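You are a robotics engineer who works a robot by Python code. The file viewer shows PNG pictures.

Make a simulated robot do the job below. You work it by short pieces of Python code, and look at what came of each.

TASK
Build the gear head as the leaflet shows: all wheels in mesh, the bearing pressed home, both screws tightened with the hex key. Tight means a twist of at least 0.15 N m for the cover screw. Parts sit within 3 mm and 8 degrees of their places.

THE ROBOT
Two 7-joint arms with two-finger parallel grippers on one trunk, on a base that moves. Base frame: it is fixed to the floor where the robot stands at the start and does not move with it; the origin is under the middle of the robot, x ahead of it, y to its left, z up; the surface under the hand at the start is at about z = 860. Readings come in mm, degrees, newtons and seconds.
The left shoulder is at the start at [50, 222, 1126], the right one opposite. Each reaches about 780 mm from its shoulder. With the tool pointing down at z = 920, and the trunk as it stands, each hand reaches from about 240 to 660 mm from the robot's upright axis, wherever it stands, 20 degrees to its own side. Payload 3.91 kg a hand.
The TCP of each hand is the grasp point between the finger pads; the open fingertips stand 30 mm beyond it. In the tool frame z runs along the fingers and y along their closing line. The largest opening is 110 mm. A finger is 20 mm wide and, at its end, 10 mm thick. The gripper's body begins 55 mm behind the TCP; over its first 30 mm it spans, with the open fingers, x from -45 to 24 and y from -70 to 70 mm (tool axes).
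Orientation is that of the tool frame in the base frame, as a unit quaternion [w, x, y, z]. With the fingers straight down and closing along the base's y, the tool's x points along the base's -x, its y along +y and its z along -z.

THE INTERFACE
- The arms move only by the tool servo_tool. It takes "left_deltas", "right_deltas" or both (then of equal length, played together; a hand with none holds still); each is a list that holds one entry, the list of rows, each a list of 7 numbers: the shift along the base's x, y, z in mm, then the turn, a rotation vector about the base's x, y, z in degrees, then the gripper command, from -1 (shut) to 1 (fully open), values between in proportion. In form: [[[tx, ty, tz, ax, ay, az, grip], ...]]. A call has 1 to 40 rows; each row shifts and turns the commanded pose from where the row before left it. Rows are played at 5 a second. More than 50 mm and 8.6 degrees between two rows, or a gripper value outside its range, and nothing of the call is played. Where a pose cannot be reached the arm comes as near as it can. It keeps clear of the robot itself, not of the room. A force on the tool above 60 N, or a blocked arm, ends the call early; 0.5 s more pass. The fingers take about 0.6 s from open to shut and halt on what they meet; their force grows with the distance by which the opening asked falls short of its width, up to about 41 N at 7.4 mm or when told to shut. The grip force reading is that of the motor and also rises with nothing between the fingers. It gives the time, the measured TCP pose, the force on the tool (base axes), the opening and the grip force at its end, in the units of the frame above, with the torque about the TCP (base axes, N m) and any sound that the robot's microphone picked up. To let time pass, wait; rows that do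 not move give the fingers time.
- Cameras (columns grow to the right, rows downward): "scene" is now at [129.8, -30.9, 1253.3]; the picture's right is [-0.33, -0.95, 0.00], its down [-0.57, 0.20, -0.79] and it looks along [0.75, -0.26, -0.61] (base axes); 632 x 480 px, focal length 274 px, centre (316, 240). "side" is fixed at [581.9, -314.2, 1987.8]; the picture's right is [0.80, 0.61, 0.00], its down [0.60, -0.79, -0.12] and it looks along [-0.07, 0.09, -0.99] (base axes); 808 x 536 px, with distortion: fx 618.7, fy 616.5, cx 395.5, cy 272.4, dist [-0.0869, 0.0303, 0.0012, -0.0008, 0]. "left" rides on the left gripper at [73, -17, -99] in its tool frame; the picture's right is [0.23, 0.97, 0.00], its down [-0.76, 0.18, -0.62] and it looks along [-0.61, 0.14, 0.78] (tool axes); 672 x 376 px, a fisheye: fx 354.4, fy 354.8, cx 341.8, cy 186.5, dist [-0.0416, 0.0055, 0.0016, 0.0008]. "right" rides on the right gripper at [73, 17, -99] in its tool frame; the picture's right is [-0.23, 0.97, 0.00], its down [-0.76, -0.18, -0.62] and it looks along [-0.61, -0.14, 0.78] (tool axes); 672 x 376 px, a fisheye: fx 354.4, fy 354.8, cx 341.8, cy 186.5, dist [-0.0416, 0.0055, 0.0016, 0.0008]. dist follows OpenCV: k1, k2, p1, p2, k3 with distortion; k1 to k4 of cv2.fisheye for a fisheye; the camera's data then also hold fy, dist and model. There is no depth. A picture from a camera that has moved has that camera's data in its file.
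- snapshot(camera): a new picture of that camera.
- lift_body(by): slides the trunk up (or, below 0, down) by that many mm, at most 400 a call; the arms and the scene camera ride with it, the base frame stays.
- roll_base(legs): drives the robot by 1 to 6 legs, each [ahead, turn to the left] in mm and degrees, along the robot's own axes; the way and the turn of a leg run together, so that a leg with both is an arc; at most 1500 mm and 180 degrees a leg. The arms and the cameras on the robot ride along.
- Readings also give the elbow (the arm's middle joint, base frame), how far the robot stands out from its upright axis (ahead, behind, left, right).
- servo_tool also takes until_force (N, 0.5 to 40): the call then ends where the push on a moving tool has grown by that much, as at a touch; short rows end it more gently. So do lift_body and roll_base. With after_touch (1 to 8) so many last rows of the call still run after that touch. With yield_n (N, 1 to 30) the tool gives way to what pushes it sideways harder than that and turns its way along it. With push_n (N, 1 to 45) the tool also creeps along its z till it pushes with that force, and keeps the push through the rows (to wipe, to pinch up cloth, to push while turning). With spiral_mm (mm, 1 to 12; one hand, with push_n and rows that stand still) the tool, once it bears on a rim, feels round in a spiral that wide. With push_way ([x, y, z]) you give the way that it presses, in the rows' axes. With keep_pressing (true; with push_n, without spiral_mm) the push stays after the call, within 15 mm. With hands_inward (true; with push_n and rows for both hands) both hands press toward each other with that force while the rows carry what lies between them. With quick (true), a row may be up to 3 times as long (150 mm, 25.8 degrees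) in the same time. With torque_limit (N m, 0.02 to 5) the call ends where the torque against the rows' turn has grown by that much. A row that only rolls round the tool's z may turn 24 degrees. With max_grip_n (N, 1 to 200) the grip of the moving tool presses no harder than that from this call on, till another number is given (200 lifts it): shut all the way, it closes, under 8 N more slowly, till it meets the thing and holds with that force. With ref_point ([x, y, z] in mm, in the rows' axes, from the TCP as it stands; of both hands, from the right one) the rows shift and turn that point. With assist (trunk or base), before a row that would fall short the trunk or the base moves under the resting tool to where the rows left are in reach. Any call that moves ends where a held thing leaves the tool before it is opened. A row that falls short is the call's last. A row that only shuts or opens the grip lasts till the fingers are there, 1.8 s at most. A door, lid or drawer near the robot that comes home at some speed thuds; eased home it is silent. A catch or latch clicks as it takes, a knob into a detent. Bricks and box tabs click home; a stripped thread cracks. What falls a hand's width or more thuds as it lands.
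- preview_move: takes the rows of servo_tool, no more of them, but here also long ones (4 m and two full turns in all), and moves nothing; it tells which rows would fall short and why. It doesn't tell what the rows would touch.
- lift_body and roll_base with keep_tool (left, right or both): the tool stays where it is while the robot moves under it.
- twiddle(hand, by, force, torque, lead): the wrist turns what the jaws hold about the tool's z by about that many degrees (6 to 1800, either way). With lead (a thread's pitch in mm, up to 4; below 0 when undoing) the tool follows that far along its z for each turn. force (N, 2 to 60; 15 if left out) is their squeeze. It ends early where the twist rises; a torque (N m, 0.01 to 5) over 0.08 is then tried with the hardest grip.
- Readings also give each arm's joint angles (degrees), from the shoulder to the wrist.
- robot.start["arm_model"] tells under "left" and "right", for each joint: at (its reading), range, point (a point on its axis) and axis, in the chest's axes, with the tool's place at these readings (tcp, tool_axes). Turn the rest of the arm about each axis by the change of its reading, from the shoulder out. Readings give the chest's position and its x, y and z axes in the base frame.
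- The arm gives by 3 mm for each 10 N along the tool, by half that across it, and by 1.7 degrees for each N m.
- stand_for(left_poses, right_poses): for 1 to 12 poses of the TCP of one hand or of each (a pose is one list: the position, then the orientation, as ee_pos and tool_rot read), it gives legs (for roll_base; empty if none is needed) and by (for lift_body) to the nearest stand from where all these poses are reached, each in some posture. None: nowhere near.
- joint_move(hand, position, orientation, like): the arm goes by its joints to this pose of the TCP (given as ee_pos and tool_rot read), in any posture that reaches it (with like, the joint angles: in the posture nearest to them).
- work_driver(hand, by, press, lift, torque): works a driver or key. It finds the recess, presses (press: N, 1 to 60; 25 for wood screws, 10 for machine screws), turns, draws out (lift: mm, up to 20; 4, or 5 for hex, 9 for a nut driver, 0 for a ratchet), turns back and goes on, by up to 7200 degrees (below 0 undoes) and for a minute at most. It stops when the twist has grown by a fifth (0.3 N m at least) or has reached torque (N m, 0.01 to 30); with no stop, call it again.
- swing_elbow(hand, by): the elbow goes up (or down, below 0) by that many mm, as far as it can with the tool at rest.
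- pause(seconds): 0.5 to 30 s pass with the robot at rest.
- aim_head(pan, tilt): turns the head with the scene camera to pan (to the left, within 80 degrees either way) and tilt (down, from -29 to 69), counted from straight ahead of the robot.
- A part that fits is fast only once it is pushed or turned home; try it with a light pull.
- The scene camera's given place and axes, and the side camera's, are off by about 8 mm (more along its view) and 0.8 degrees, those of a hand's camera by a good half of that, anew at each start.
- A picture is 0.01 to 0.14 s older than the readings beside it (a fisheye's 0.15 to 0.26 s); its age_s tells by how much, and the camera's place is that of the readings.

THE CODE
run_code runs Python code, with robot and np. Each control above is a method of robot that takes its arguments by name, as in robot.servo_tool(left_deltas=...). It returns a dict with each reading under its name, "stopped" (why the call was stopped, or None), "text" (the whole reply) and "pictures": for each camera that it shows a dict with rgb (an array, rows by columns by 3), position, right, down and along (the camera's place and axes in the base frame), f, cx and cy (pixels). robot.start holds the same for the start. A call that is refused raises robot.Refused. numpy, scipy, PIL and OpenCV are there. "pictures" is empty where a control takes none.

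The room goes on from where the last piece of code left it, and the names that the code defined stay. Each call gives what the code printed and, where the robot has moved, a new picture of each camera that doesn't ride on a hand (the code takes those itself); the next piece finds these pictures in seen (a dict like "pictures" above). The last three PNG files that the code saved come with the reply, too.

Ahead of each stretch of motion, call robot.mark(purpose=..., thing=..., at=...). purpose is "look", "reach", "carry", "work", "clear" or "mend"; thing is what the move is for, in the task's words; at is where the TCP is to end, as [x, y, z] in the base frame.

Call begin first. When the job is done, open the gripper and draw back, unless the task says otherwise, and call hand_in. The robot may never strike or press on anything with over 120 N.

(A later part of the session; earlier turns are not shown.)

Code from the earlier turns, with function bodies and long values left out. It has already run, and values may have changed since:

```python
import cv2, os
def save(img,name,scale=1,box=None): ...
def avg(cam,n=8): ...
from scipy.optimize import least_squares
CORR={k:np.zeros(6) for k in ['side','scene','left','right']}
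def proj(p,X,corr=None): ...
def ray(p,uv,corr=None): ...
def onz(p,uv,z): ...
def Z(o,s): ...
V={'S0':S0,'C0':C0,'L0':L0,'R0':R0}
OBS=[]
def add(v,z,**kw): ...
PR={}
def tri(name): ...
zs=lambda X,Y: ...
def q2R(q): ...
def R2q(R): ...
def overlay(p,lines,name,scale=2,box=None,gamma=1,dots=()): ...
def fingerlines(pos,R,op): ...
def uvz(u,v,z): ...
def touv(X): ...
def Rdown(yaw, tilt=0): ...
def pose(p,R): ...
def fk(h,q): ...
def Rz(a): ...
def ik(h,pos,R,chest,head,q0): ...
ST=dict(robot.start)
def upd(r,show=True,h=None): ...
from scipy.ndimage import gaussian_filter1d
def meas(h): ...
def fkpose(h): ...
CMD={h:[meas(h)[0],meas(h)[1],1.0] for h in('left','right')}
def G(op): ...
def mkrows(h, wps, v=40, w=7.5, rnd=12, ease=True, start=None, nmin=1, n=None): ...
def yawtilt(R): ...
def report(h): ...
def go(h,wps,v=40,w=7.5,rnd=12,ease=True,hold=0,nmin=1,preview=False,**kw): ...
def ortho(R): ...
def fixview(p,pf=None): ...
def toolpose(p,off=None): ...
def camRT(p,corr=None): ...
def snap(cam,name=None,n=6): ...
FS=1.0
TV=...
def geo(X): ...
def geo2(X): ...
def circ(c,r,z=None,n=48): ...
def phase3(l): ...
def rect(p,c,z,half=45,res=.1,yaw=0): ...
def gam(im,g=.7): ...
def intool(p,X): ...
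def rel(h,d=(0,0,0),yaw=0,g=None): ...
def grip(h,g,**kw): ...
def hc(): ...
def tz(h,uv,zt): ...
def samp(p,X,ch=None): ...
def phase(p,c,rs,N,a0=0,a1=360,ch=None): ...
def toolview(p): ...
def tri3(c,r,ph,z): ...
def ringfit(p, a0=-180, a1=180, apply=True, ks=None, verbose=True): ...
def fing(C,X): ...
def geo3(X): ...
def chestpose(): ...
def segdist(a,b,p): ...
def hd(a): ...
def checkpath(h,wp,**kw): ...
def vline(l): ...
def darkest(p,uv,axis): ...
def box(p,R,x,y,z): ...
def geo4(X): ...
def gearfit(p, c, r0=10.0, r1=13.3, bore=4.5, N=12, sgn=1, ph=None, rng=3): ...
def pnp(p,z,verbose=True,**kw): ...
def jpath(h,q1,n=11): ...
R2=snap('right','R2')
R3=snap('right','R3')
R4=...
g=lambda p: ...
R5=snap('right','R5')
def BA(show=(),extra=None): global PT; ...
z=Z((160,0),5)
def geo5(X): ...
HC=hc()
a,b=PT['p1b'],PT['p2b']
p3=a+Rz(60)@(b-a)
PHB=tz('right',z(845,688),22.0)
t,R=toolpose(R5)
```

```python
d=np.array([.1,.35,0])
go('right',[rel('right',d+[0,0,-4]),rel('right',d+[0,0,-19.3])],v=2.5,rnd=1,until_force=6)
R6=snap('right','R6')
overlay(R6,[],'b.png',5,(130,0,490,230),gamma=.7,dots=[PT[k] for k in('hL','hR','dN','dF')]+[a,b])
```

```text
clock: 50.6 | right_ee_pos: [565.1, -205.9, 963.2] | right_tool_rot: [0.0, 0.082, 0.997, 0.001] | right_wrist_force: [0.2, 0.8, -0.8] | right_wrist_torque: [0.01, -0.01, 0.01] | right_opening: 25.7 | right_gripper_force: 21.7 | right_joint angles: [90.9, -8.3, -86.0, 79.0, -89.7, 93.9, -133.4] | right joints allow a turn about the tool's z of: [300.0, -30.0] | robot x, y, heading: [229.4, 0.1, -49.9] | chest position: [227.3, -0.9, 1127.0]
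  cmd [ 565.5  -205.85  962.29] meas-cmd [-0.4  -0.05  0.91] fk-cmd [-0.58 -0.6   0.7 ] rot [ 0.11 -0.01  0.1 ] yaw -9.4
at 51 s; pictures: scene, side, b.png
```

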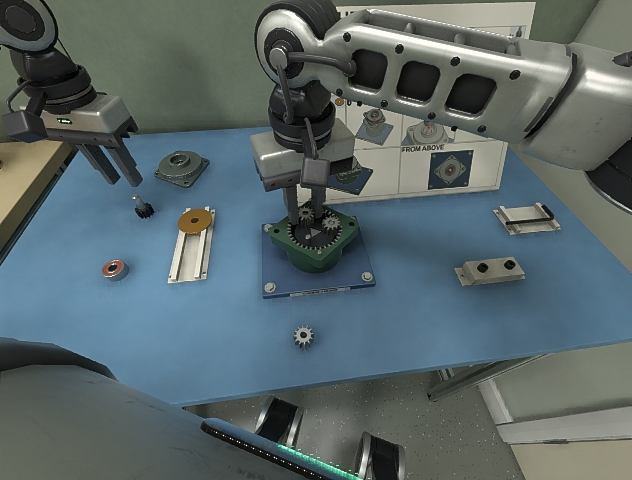

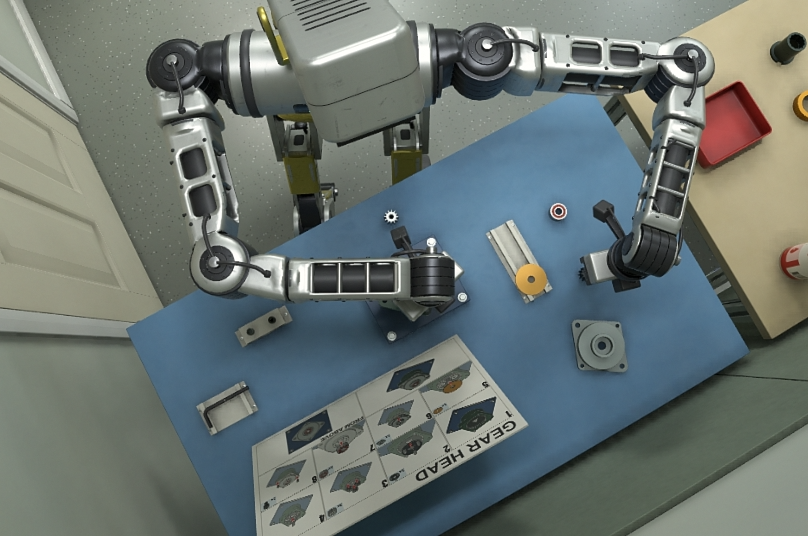

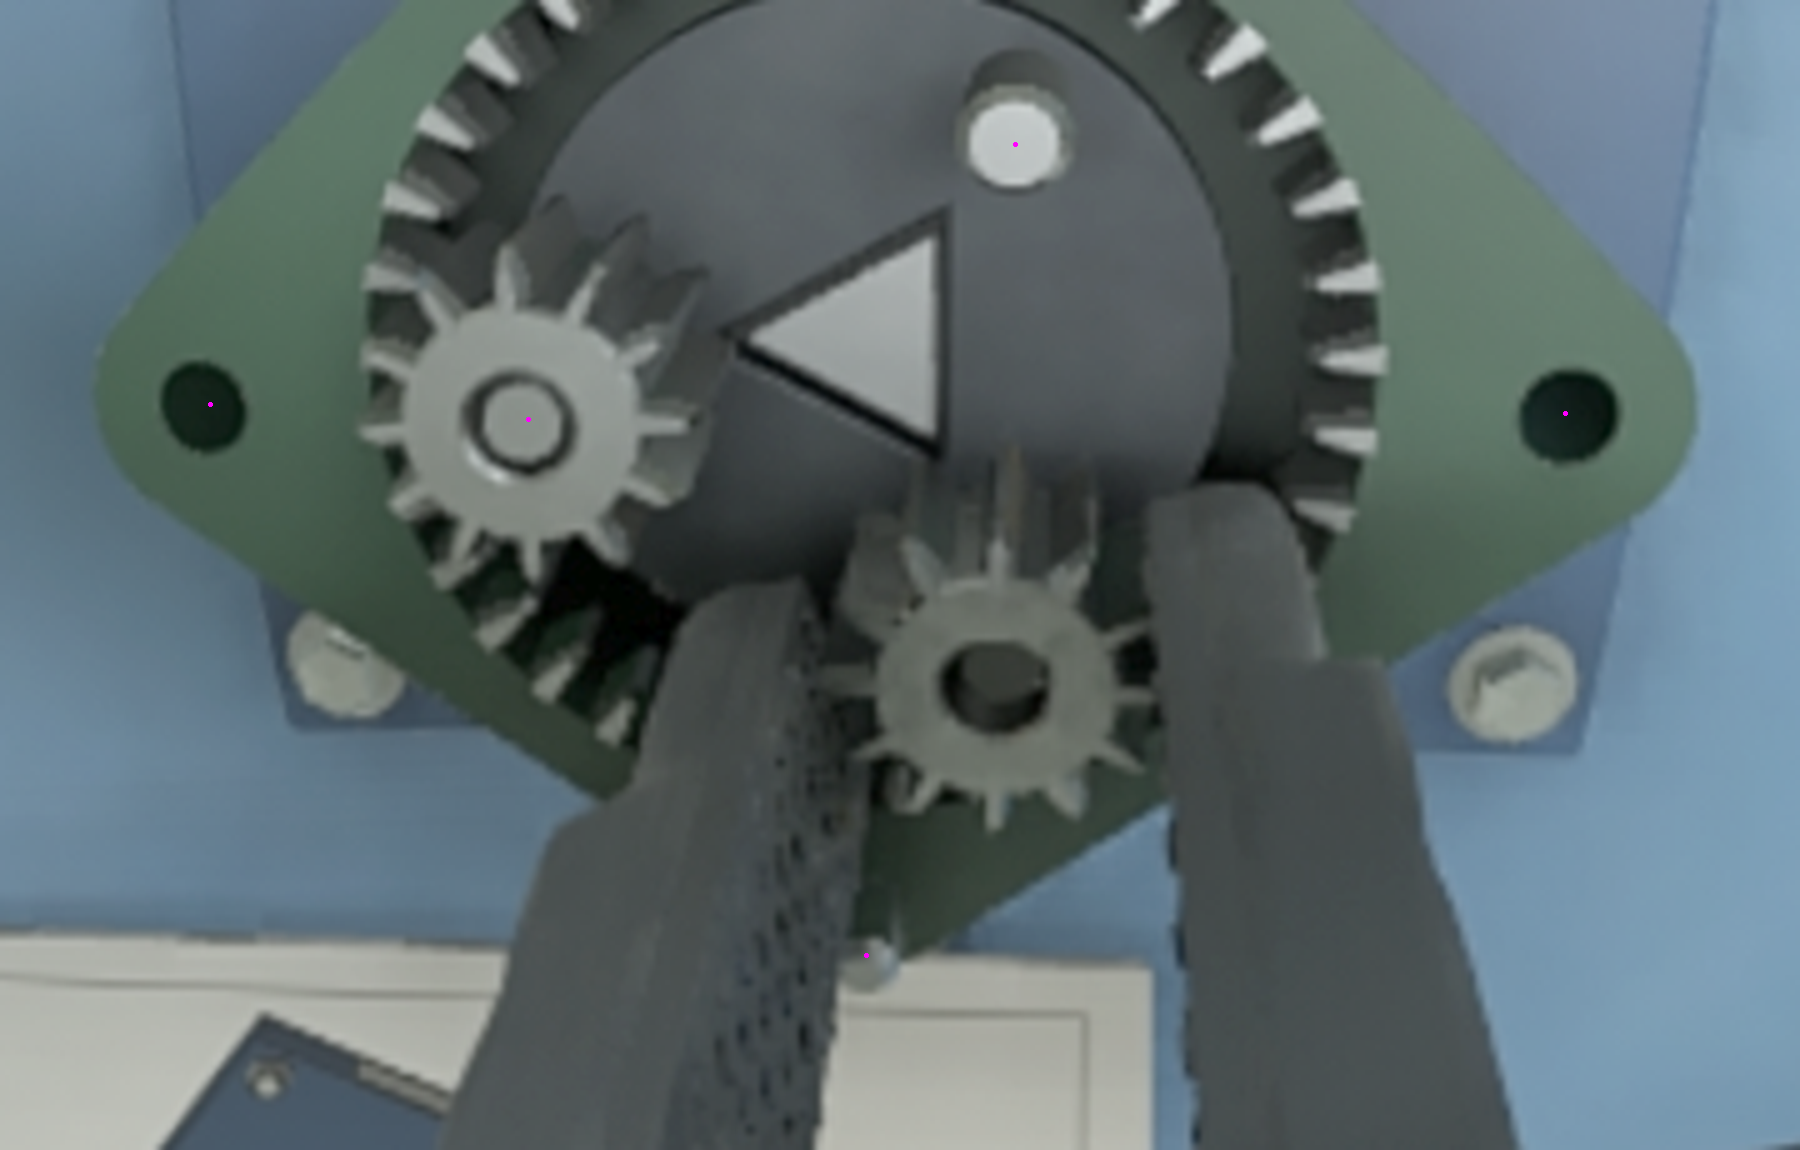

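```python
c=CMD['right'][0]; RA=Rdown(-39.6); TA=PT['pA']+[0,0,22.3]
robot.mark(purpose='clear',thing='second planet wheel',at=[c[0],c[1],c[2]+30])
grip('right',G(32))
wp=[(c+[0,0,32],),((TA[0]+25,TA[1]-15,992),RA,G(38)),((TA[0],TA[1],950),RA),(TA,RA)]
go('right',wp,rnd=8,preview=True)
rows,_=mkrows('right',wp,rnd=8)
if 'every row' in robot.preview_move(right_deltas=[rows])['text']:
    robot.mark(purpose='reach',thing='third planet wheel',at=[float(x) for x in TA])
    go('right',wp,rnd=8,v=30,hold=1)
    R7=snap('right','R7'); print(gearfit(R7,PT['pA'],rng=2))
    overlay(R7,[],'b.png',8,(260,60,420,200),gamma=.7,dots=[PT['pA']])
```

```text
clock: 51.2 | right_ee_pos: [565.1, -206.0, 963.1] | right_tool_rot: [0.0, 0.082, 0.997, 0.001] | right_wrist_force: [0.0, -0.3, 0.4] | right_mean force: [0.14, 0.05, -0.26] | right_wrist_torque: [0.0, 0.01, 0.02] | right_opening: 33.3 | right_gripper_force: 0.0 | right_joint angles: [90.9, -8.3, -86.0, 79.0, -89.7, 93.9, -133.4] | right joints allow a turn about the tool's z of: [300.0, -30.0] | robot x, y, heading: [229.4, 0.1, -49.9] | chest position: [227.3, -0.9, 1127.0]
  cmd [ 565.5  -205.85  962.29] meas-cmd [-0.4  -0.15  0.81] fk-cmd [-0.57 -0.64  0.7 ] rot [ 0.11 -0.01  0.1 ] yaw -9.4
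10 every row is in reach
clock: 53.8 | right_ee_pos: [430.2, -122.9, 898.5] | right_tool_rot: [0.0, 0.339, 0.941, 0.001] | right_wrist_force: [0.0, 0.0, -0.1] | right_wrist_torque: [0.0, 0.01, 0.0] | right_opening: 37.3 | right_gripper_force: 0.0 | right_joint angles: [86.0, -3.1, -94.9, 115.1, -95.6, 87.3, -71.9] | right joints allow a turn about the tool's z of: [250.0, -100.0] | robot x, y, heading: [229.4, 0.1, -49.9] | chest position: [227.3, -0.9, 1127.0]
  cmd [ 431.38 -123.64  899.26] meas-cmd [-1.18  0.74 -0.76] fk-cmd [-0.71 -0.83  0.7 ] rot [ 0.11 -0.04 -0.02] yaw -39.62
(array([ 429.41, -122.65,  876.96]), np.float64(5.42), np.float64(0.77))
at 54 s; pictures: scene, side, b.png
```

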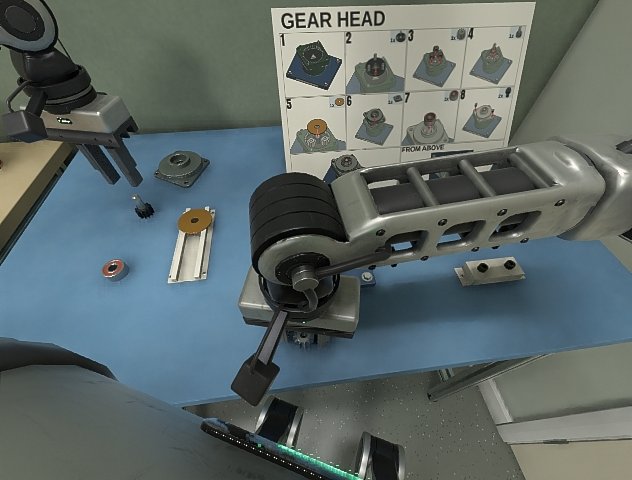

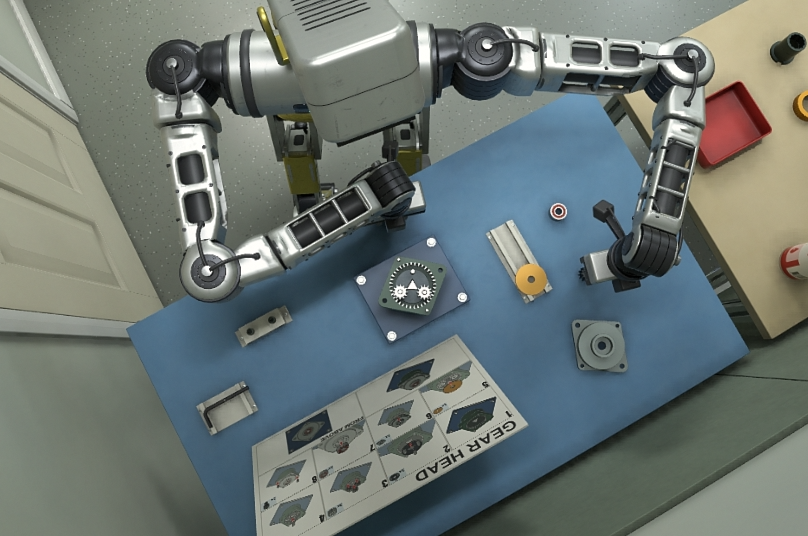

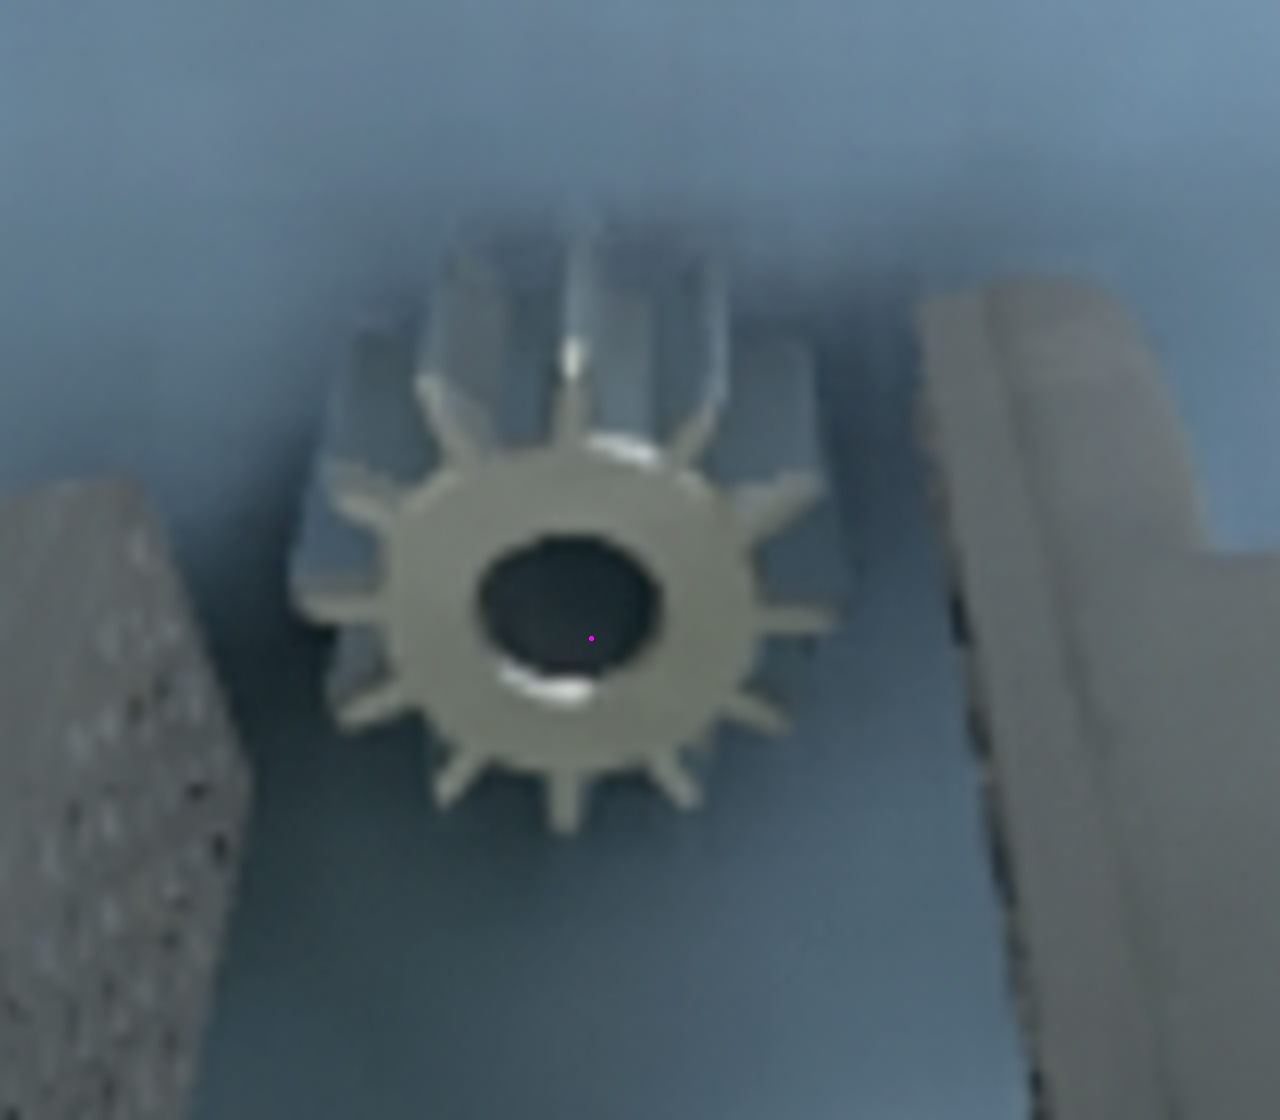

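```python
add('R7',Z((260,60),8),pA=(569,609,.25))
S4=snap('side','S4',12); overlay(S4,[],'a.png',12,(370,250,450,325),dots=[a,b,p3])
grip('right',-1,max_grip_n=25)
if 24<ST['right_opening']<27.5:
    R=Rdown(-39.5); T=a+[0,0,22.5]-R@np.array([.4,0,22.3])
    robot.mark(purpose='carry',thing='third planet wheel',at=[T[0],T[1],962])
    c=CMD['right'][0]
    go('right',[(c+[0,0,55],),(c+[22,-15,96],R),(T+[-12,8,13],R),(T,R)],rnd=8,v=30,hold=2)
    R8=snap('right','R8')
    overlay(R8,[],'b.png',5,(130,20,490,280),gamma=.7,dots=[PT[k] for k in('hL','hR','dN','dF')]+[a,b,p3])
```

```text
clock: 54.7 | right_ee_pos: [430.9, -122.6, 899.4] | right_tool_rot: [0.0, 0.339, 0.941, 0.001] | right_wrist_force: [-0.5, 0.7, 0.3] | right_mean force: [-0.28, 0.18, -0.02] | right_wrist_torque: [0.0, 0.03, 0.01] | right_opening: 25.7 | right_gripper_force: 23.2 | right_joint angles: [86.1, -3.1, -94.8, 115.2, -95.5, 87.4, -71.9] | right joints allow a turn about the tool's z of: [250.0, -100.0] | robot x, y, heading: [229.4, 0.1, -49.9] | chest position: [227.3, -0.9, 1127.0]
  cmd [ 431.38 -123.64  899.26] meas-cmd [-0.48  1.04  0.14] fk-cmd [-1.05 -0.84  1.58] rot [ 0.11 -0.04 -0.02] yaw -39.62
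clock: 57.0 | right_ee_pos: [527.7, -186.0, 979.1] | right_tool_rot: [0.0, 0.339, 0.941, 0.001] | right_wrist_force: [-0.6, 0.9, -0.1] | right_mean force: [0.28, -0.22, -0.89] | right_wrist_torque: [0.0, 0.01, -0.02] | right_opening: 25.7 | right_gripper_force: 22.6 | right_joint angles: [93.0, -4.6, -84.8, 90.4, -86.9, 94.8, -95.2] | right joints allow a turn about the tool's z of: [270.0, -70.0] | robot x, y, heading: [229.4, 0.1, -49.9] | chest position: [227.3, -0.8, 1127.0]
  cmd [ 527.73 -189.02  979.59] meas-cmd [-0.03  3.02 -0.49] fk-cmd [ 0.44 -0.59  0.5 ] rot [ 0.11 -0.04 -0.12] yaw -39.62
at 57 s; pictures: scene, side, a.png, b.png
```

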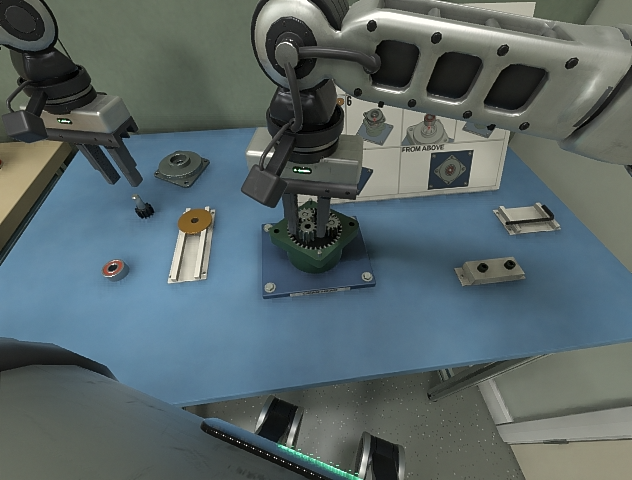

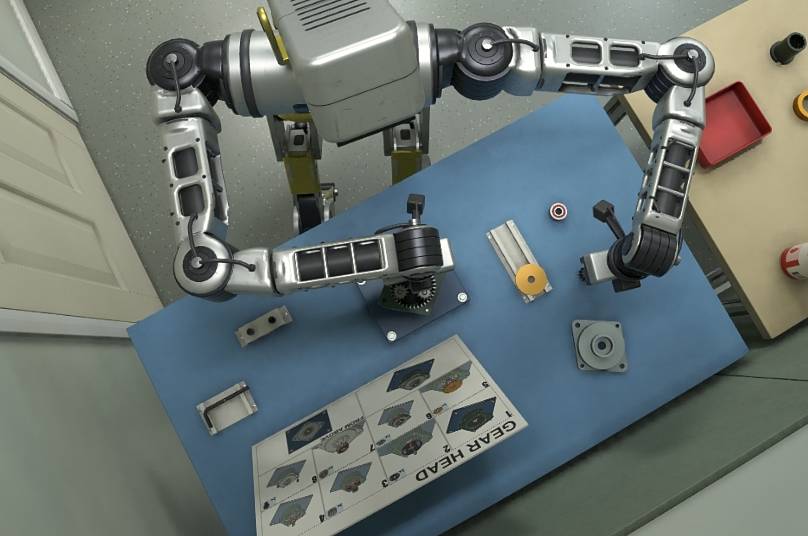

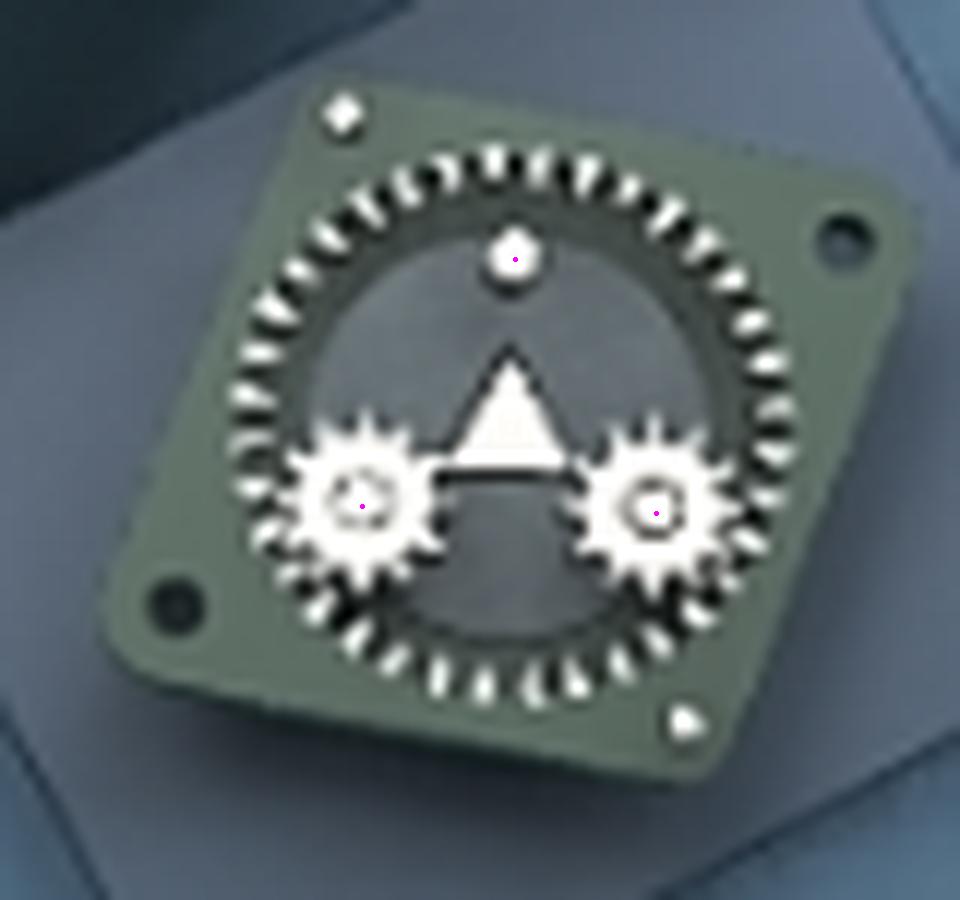

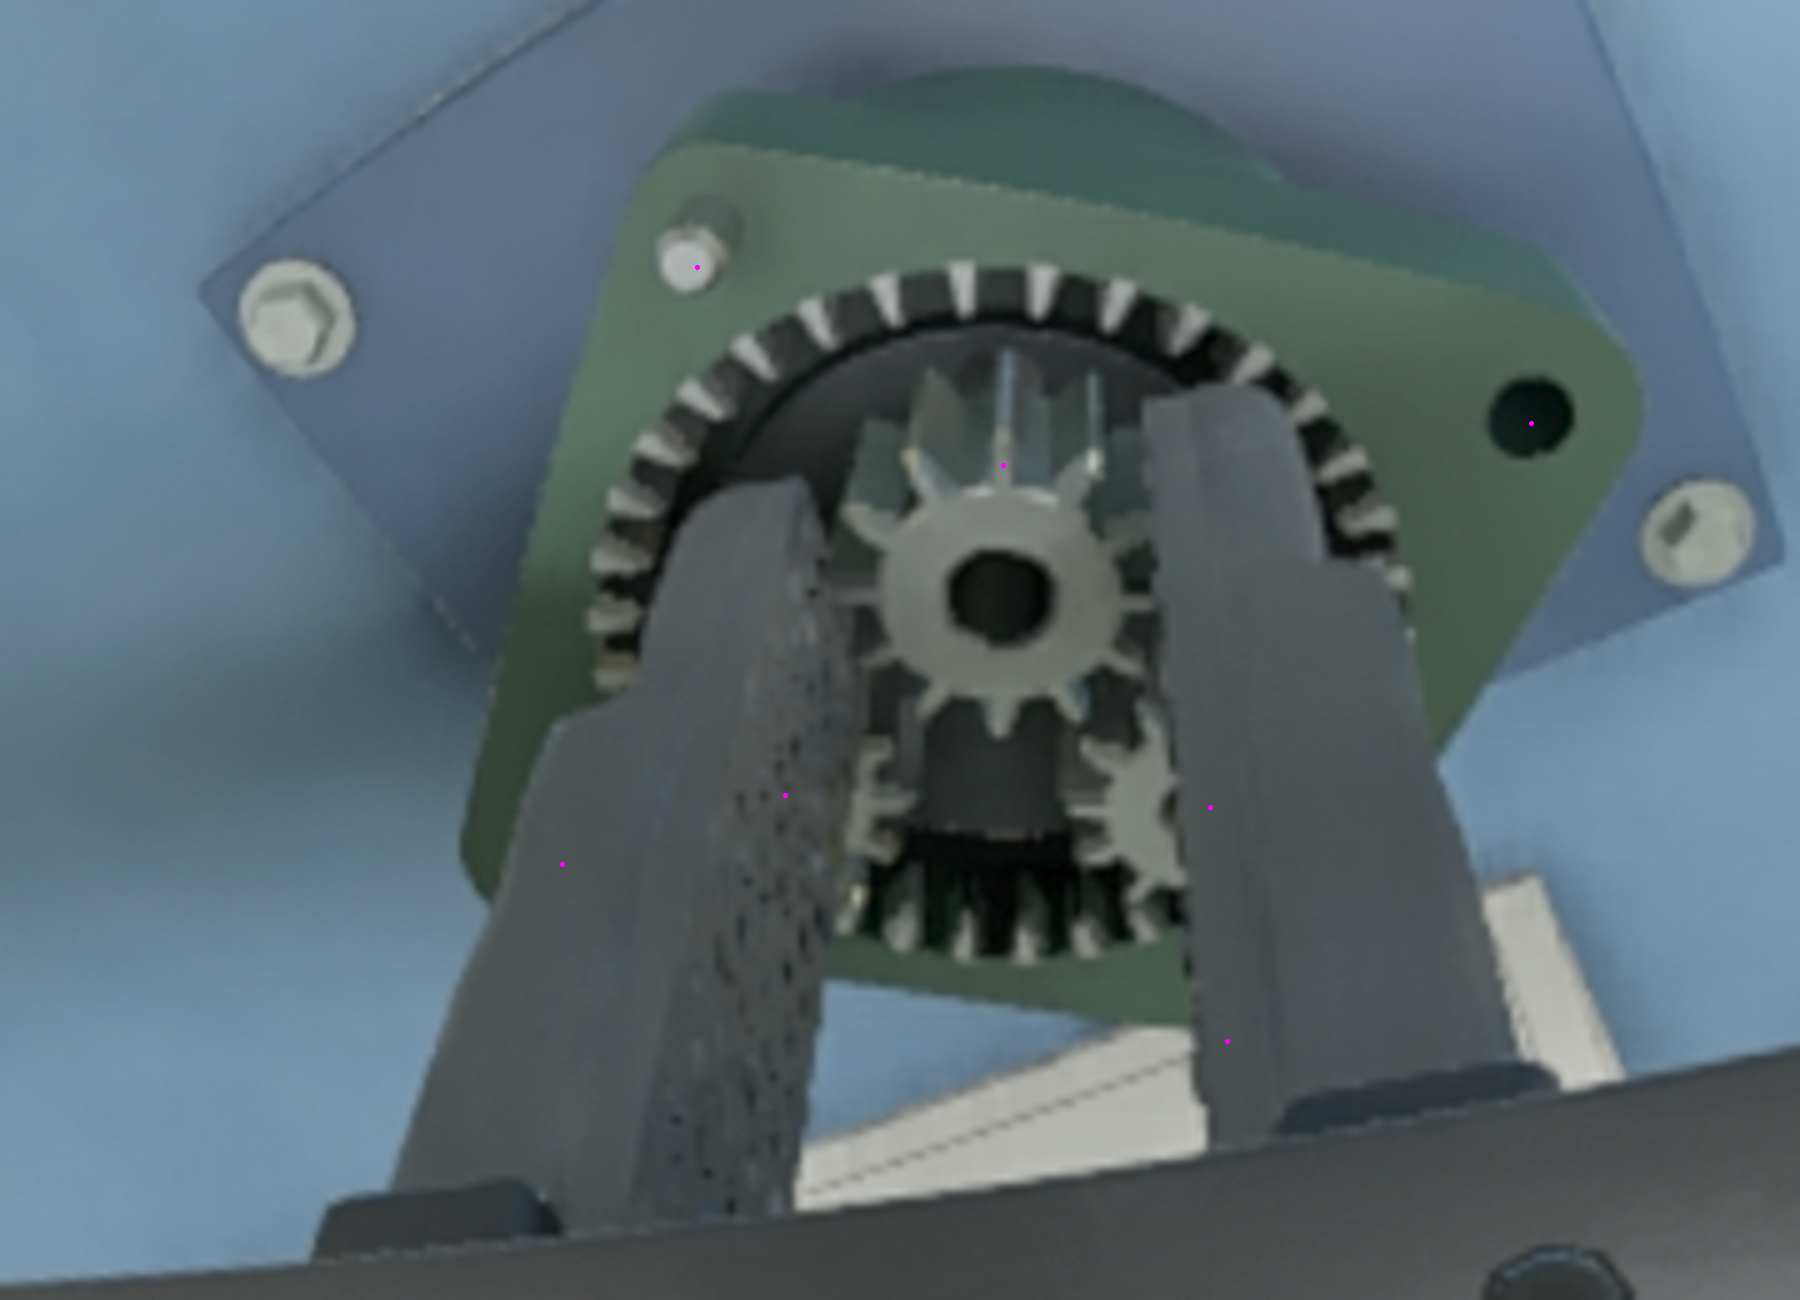

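```python
import scipy.optimize as so
class _S: pass
def gn(f,x0,loss=None,f_scale=1,x_scale=None,max_nfev=4,**kw):
    x=x0.copy()
    for it in range(3):
        r=f(x); J=np.empty((len(r),len(x)))
        for i in range(len(x)):
            y=x.copy(); y[i]+=1e-4; J[:,i]=(f(y)-r)/1e-4
        w=np.ones(len(r)) if it==0 else (1+(r/2)**2)**-.25
        x=x-np.linalg.lstsq(J*w[:,None],r*w,rcond=None)[0]
    s=_S(); s.x=x; s.fun=f(x); s.jac=J; return s
def least_squares(f,x0,**kw): return gn(f,x0) if kw.get('x_scale')=='jac' else so.least_squares(f,x0,**kw)
OBS[:]=[(o[0],{'p1b':'p1','p2b':'p2'}.get(o[1],o[1]),o[2],o[3]) for o in OBS]
z=Z((130,20),5)
add('R8',z,hL=(1531,416,.25),dN=(687,270,.35),bFR=(288,326,.8),bBL=(1705,543,.8))
add('S3',Z((370,250),12),p1=(513,254,.25),p3=(653,507,.25),hR=(176,606,.25),hL=(845,242,.25),dN=(342,113,.25),dF=(685,721,.25))
BA(['hL','hR','dN','p1','p2','p3','pA'],geo4); HC=hc(); print(phase3([PT[k] for k in('p1','p2','p3')]),HC)
zz=intool(R7,PT['pA']); PHA=tz('right',z(1002,597),zz[2]); t,R=toolpose(R8); print(zz,PHA,t,t+R@PHA-PT['p1'])
```

```text
rms 0.47 max 1.91
side [ 0.73  1.68 -4.06  0.33  0.13  0.4 ] [2.76 3.3  1.37 0.17 0.15 0.09]
scene [-0.82  0.95 -2.61 -0.32  0.27 -0.38] [1.03 1.27 0.91 0.16 0.12 0.1 ]
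left [ 1.3  -0.96  2.98 -0.51  0.13 -0.22] [0.3  0.31 0.39 0.11 0.1  0.08]
right [ 5.08  1.48  7.83 -0.37 -0.11 -0.05] [0.32 0.32 0.39 0.11 0.1  0.09]
R8 [ 0.21 -0.11 -0.35  0.01 -0.01 -0.04]
S3 [ 0. -0. -0. -0. -0. -0.]
hL [ 563.24 -157.37  929.92] [0.31 0.31 0.26]
hR [ 517.75 -257.54  929.93] [0.32 0.33 0.27]
dN [ 495.14 -187.5   938.32] [0.32 0.33 0.4 ]
p1 [ 526.74 -188.62  935.81] [0.31 0.3  0.46]
p2 [ 530.73 -230.33  935.81] [0.32 0.35 0.47]
p3 [ 564.4  -205.75  935.81] [0.37 0.35 0.46]
pA [ 430.95 -123.61  876.69] [0.45 0.42 0.69]
(array([ 540.62, -208.23,  935.81]), np.float64(24.049670877384766), np.float64(5.721209460193072)) [ 540.61 -207.65  929.92]
[ 0.31  0.56 22.8 ] [-1.01 -0.07 22.8 ] [ 527.63 -188.27  978.58] [ 1.66 -0.33 19.98]
at 57 s; pictures: none, as the robot has not moved
```

```python
def circfit(p,c,r,angs=None,w=1.5,sgn=-1,ch=None,R=np.eye(3),it=3):
    c=np.array(c,float); angs=np.arange(0,360,5.) if angs is None else np.array(angs,float); s=np.arange(-w,w+.01,.05)
    for _ in range(it):
        P=[];Wt=[]
        for a_ in angs:
            d=R@hd(a_); I=samp(p,c+(r+s)[:,None]*d,ch)
            if not np.isfinite(I).all(): continue
            gI=np.gradient(gaussian_filter1d(I,4)); gI=np.abs(gI) if sgn==0 else sgn*gI; k=gI.argmax()
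            if k in(0,len(s)-1): continue
            P.append(hd(a_)[:2]*(r+s[k])); Wt.append(gI[k])
        P=np.array(P);Wt=np.minimum(np.array(Wt)/np.median(Wt),1)
        q=so.least_squares(lambda x:(np.linalg.norm(P-x[:2],axis=1)-x[2])*Wt,[0,0,r],loss='cauchy',f_scale=.15)
        c=c+R@np.r_[q.x[:2],0]; r=q.x[2]
    return c,round(float(r),3),round(float(np.median(np.abs(q.fun))),2)
gaps=lambda ph:[ph+15+30*k+j for k in range(12) for j in(-3,0,3)]
ref=circfit(R5,PT['p2'],9.4,gaps(5)); print(ref,circfit(R2,PT['pB'],9.4,gaps(16.7)))
for p,c in((R5,PHB),(R8,PHA),(R7,zz)):
    q=circfit(toolview(p),c,9.4,gaps(15)); t0=camRT(TV['right'])[1]; print(q,t0+(q[0]-t0)*ref[1]/q[1])
```

```text
(array([ 530.71, -230.48,  935.81]), 9.728, 0.05) (array([ 318.95, -391.9 ,  876.69]), 9.655, 0.1)
(array([ 0.39, -0.36, 22.  ]), 9.431, 0.16) [-1.68 -1.03 25.64]
(array([-0.91, -0.22, 22.8 ]), 9.636, 0.12) [-1.55 -0.42 23.91]
(array([ 0.33,  0.55, 22.8 ]), 9.39, 0.14) [-2.05 -0.17 26.98]
at 57 s; pictures: none, as the robot has not moved
```

```python
d=np.array([-1.4,.2,0])
go('right',[rel('right',d+[0,0,-1.8]),rel('right',d+[0,0,-17])],v=2.5,rnd=0,until_force=6)
R9=snap('right','R9')
overlay(R9,[],'b.png',5,(130,20,490,280),gamma=.7,dots=[PT[k] for k in('hL','hR','dN','dF','p1')])
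```

```text
clock: 59.3 | right_ee_pos: [525.1, -187.3, 962.1] | right_tool_rot: [0.0, 0.339, 0.941, 0.002] | right_wrist_force: [0.3, 2.7, 0.7] | right_wrist_torque: [0.09, -0.05, 0.0] | right_opening: 25.7 | right_gripper_force: 21.6 | right_joint angles: [91.3, -4.0, -86.5, 91.6, -88.5, 93.1, -94.8] | right joints allow a turn about the tool's z of: [270.0, -70.0] | robot x, y, heading: [229.4, 0.1, -49.9] | chest position: [227.4, -0.6, 1127.0]
  cmd [ 526.33 -188.82  962.59] meas-cmd [-1.23  1.52 -0.49] fk-cmd [-0.59 -0.78 -0.2 ] rot [ 0.22 -0.08 -0.12] yaw -39.62
at 59 s; pictures: scene, side, b.png
```

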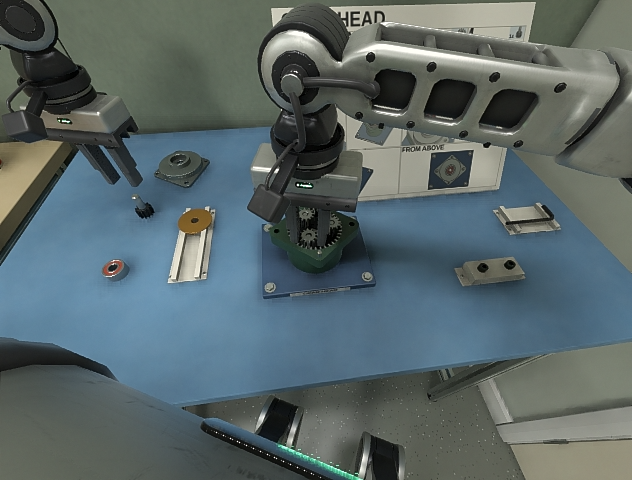

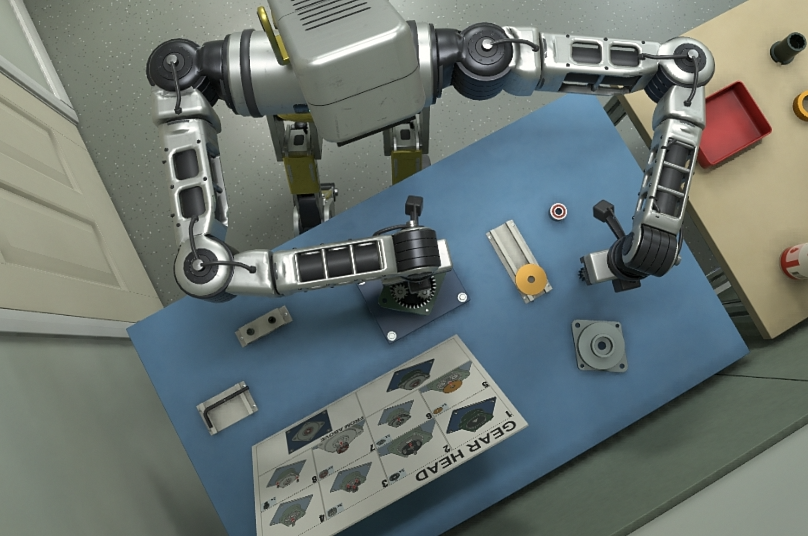

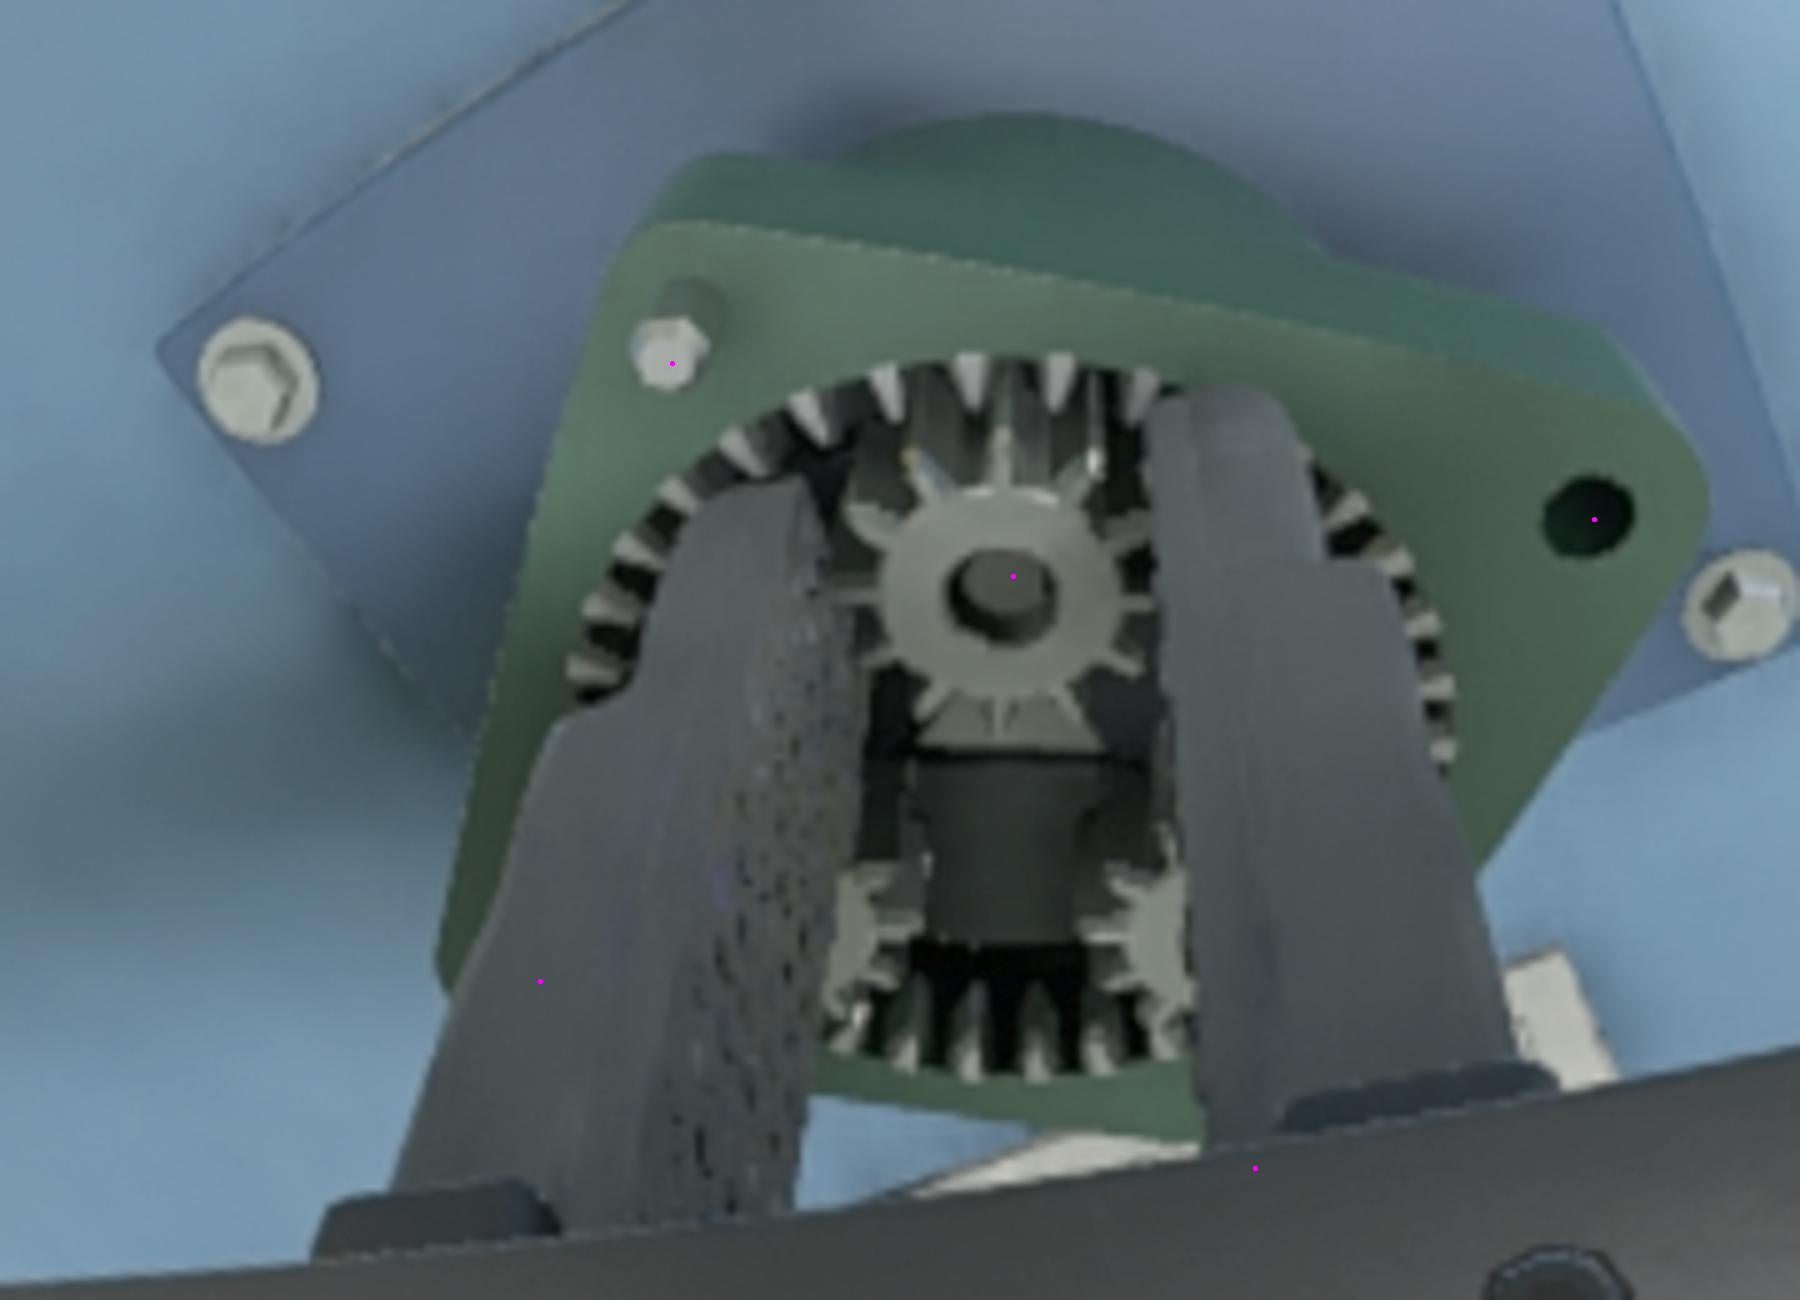

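```python
def go2(wl,wr,v=40,w=7.5,rnd=12,hold=0,preview=False,**kw):
    n=max(len(mkrows('left',wl,v,w,rnd)[0]),len(mkrows('right',wr,v,w,rnd)[0]))
    a_,ea=mkrows('left',wl,v,w,rnd,n=n); b_,eb=mkrows('right',wr,v,w,rnd,n=n)
    a_+=[[0,0,0,0,0,0,ea[2]]]*hold; b_+=[[0,0,0,0,0,0,eb[2]]]*hold
    if preview:
        t=robot.preview_move(left_deltas=[a_],right_deltas=[b_])['text']; print(len(a_),t); return 'every row' in t
    r=upd(robot.servo_tool(left_deltas=[a_],right_deltas=[b_],**kw)); CMD['left']=ea; CMD['right']=eb; report('left'); report('right')
    if r['stopped']:
        print('STOPPED',r['stopped'])
        for h in CMD: CMD[h]=[(meas(h)[0]+fkpose(h)[0])/2,meas(h)[1],CMD[h][2]]
    return r
c=CMD['right'][0]; s1=PT['s1']; sun=PT['sun']; print(sun)
robot.mark(purpose='clear',thing='third planet wheel',at=[s1[0],s1[1],950])
grip('right',G(32))
robot.mark(purpose='reach',thing='sun wheel',at=[sun[0],sun[1],914])
go2([((sun[0],sun[1],914),None,G(26))],[(c+[0,0,32],),((s1[0]+25,s1[1]+35,990),Rdown(-24.4)),((s1[0],s1[1],945),None,G(25))],rnd=8,v=36,hold=2)
L16=snap('left','L16'); R10=snap('right','R10'); S5=snap('side','S5',12); C5=snap('scene','C5')
overlay(L16,[],'a.png',8,(270,50,430,190),gamma=.55,dots=[sun])
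overlay(C5,[],'b.png',12,(265,195,365,275),gamma=.7)
overlay(R10,[],'c.png',6,(200,20,450,280),gamma=.6,dots=[PT['s1'],PT['s2'],PT['kt'],PT['k1']])
for k in('p1','p2','p3'): print(k,gearfit(S5,PT[k],rng=1),gearfit(C5,PT[k],rng=1))
```

```text
[782.76   9.06 901.4 ]
clock: 59.9 | right_ee_pos: [526.1, -189.5, 961.5] | right_tool_rot: [0.0, 0.339, 0.941, -0.001] | right_wrist_force: [-0.9, -0.4, 0.2] | right_mean force: [0.52, 0.56, 0.04] | right_wrist_torque: [-0.01, -0.01, 0.01] | right_opening: 31.8 | right_gripper_force: 0.0 | right_joint angles: [91.5, -4.2, -86.6, 91.4, -88.5, 93.4, -94.7] | right joints allow a turn about the tool's z of: [270.0, -70.0] | robot x, y, heading: [229.4, 0.1, -49.9] | chest position: [227.3, -0.9, 1126.9]
  cmd [ 526.33 -188.82  962.59] meas-cmd [-0.23 -0.68 -1.09] fk-cmd [-0.55 -1.64  0.14] rot [-0.11  0.04 -0.12] yaw -39.62
clock: 62.6 | left_ee_pos: [784.7, 8.3, 914.1] | left_tool_rot: [0.0, 0.343, 0.939, -0.002] | left_wrist_force: [0.6, -0.3, -0.7] | left_mean force: [0.39, 0.18, -0.15] | left_wrist_torque: [0.0, -0.02, -0.04] | left_opening: 27.0 | left_gripper_force: 0.1 | left_joint angles: [83.6, 88.7, -87.9, 110.3, 88.5, -85.8, 31.6] | right_ee_pos: [374.8, -403.8, 947.0] | right_tool_rot: [0.0, 0.212, 0.977, 0.002] | right_wrist_force: [0.0, -0.3, 0.1] | right_mean force: [-0.26, -0.42, 0.35] | right_wrist_torque: [0.01, 0.0, -0.03] | right_opening: 26.0 | right_gripper_force: 0.1 | right_joint angles: [86.0, 42.3, -83.3, 111.5, -91.1, 94.7, -136.6] | left joints allow a turn about the tool's z of: [200.0, -140.0] | right joints allow a turn about the tool's z of: [310.0, -30.0] | robot x, y, heading: [229.4, 0.1, -49.9] | chest position: [227.3, -0.9, 1127.0]
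  cmd [782.76   9.06 914.  ] meas-cmd [ 1.94 -0.76  0.1 ] fk-cmd [ 0.85 -2.56  0.19] rot [-0.22  0.08 -0.13] yaw -40.13
  cmd [ 374.42 -404.33  945.  ] meas-cmd [0.38 0.53 2.  ] fk-cmd [ 0.14 -0.55  1.75] rot [ 0.22 -0.05 -0.09] yaw -24.49
p1 (array([ 526.55, -188.79,  935.81]), np.float64(5.77), np.float64(0.7)) (array([ 527.27, -189.54,  935.81]), np.float64(6.36), np.float64(0.75))
p2 (array([ 530.59, -229.85,  935.81]), np.float64(4.99), np.float64(0.72)) (array([ 531.41, -231.06,  935.81]), np.float64(5.18), np.float64(0.74))
p3 (array([ 564.51, -205.79,  935.81]), np.float64(5.64), np.float64(0.75)) (array([ 565.4 , -206.91,  935.81]), np.float64(5.35), np.float64(0.72))
at 63 s; pictures: scene, side, a.png, b.png, c.png
```

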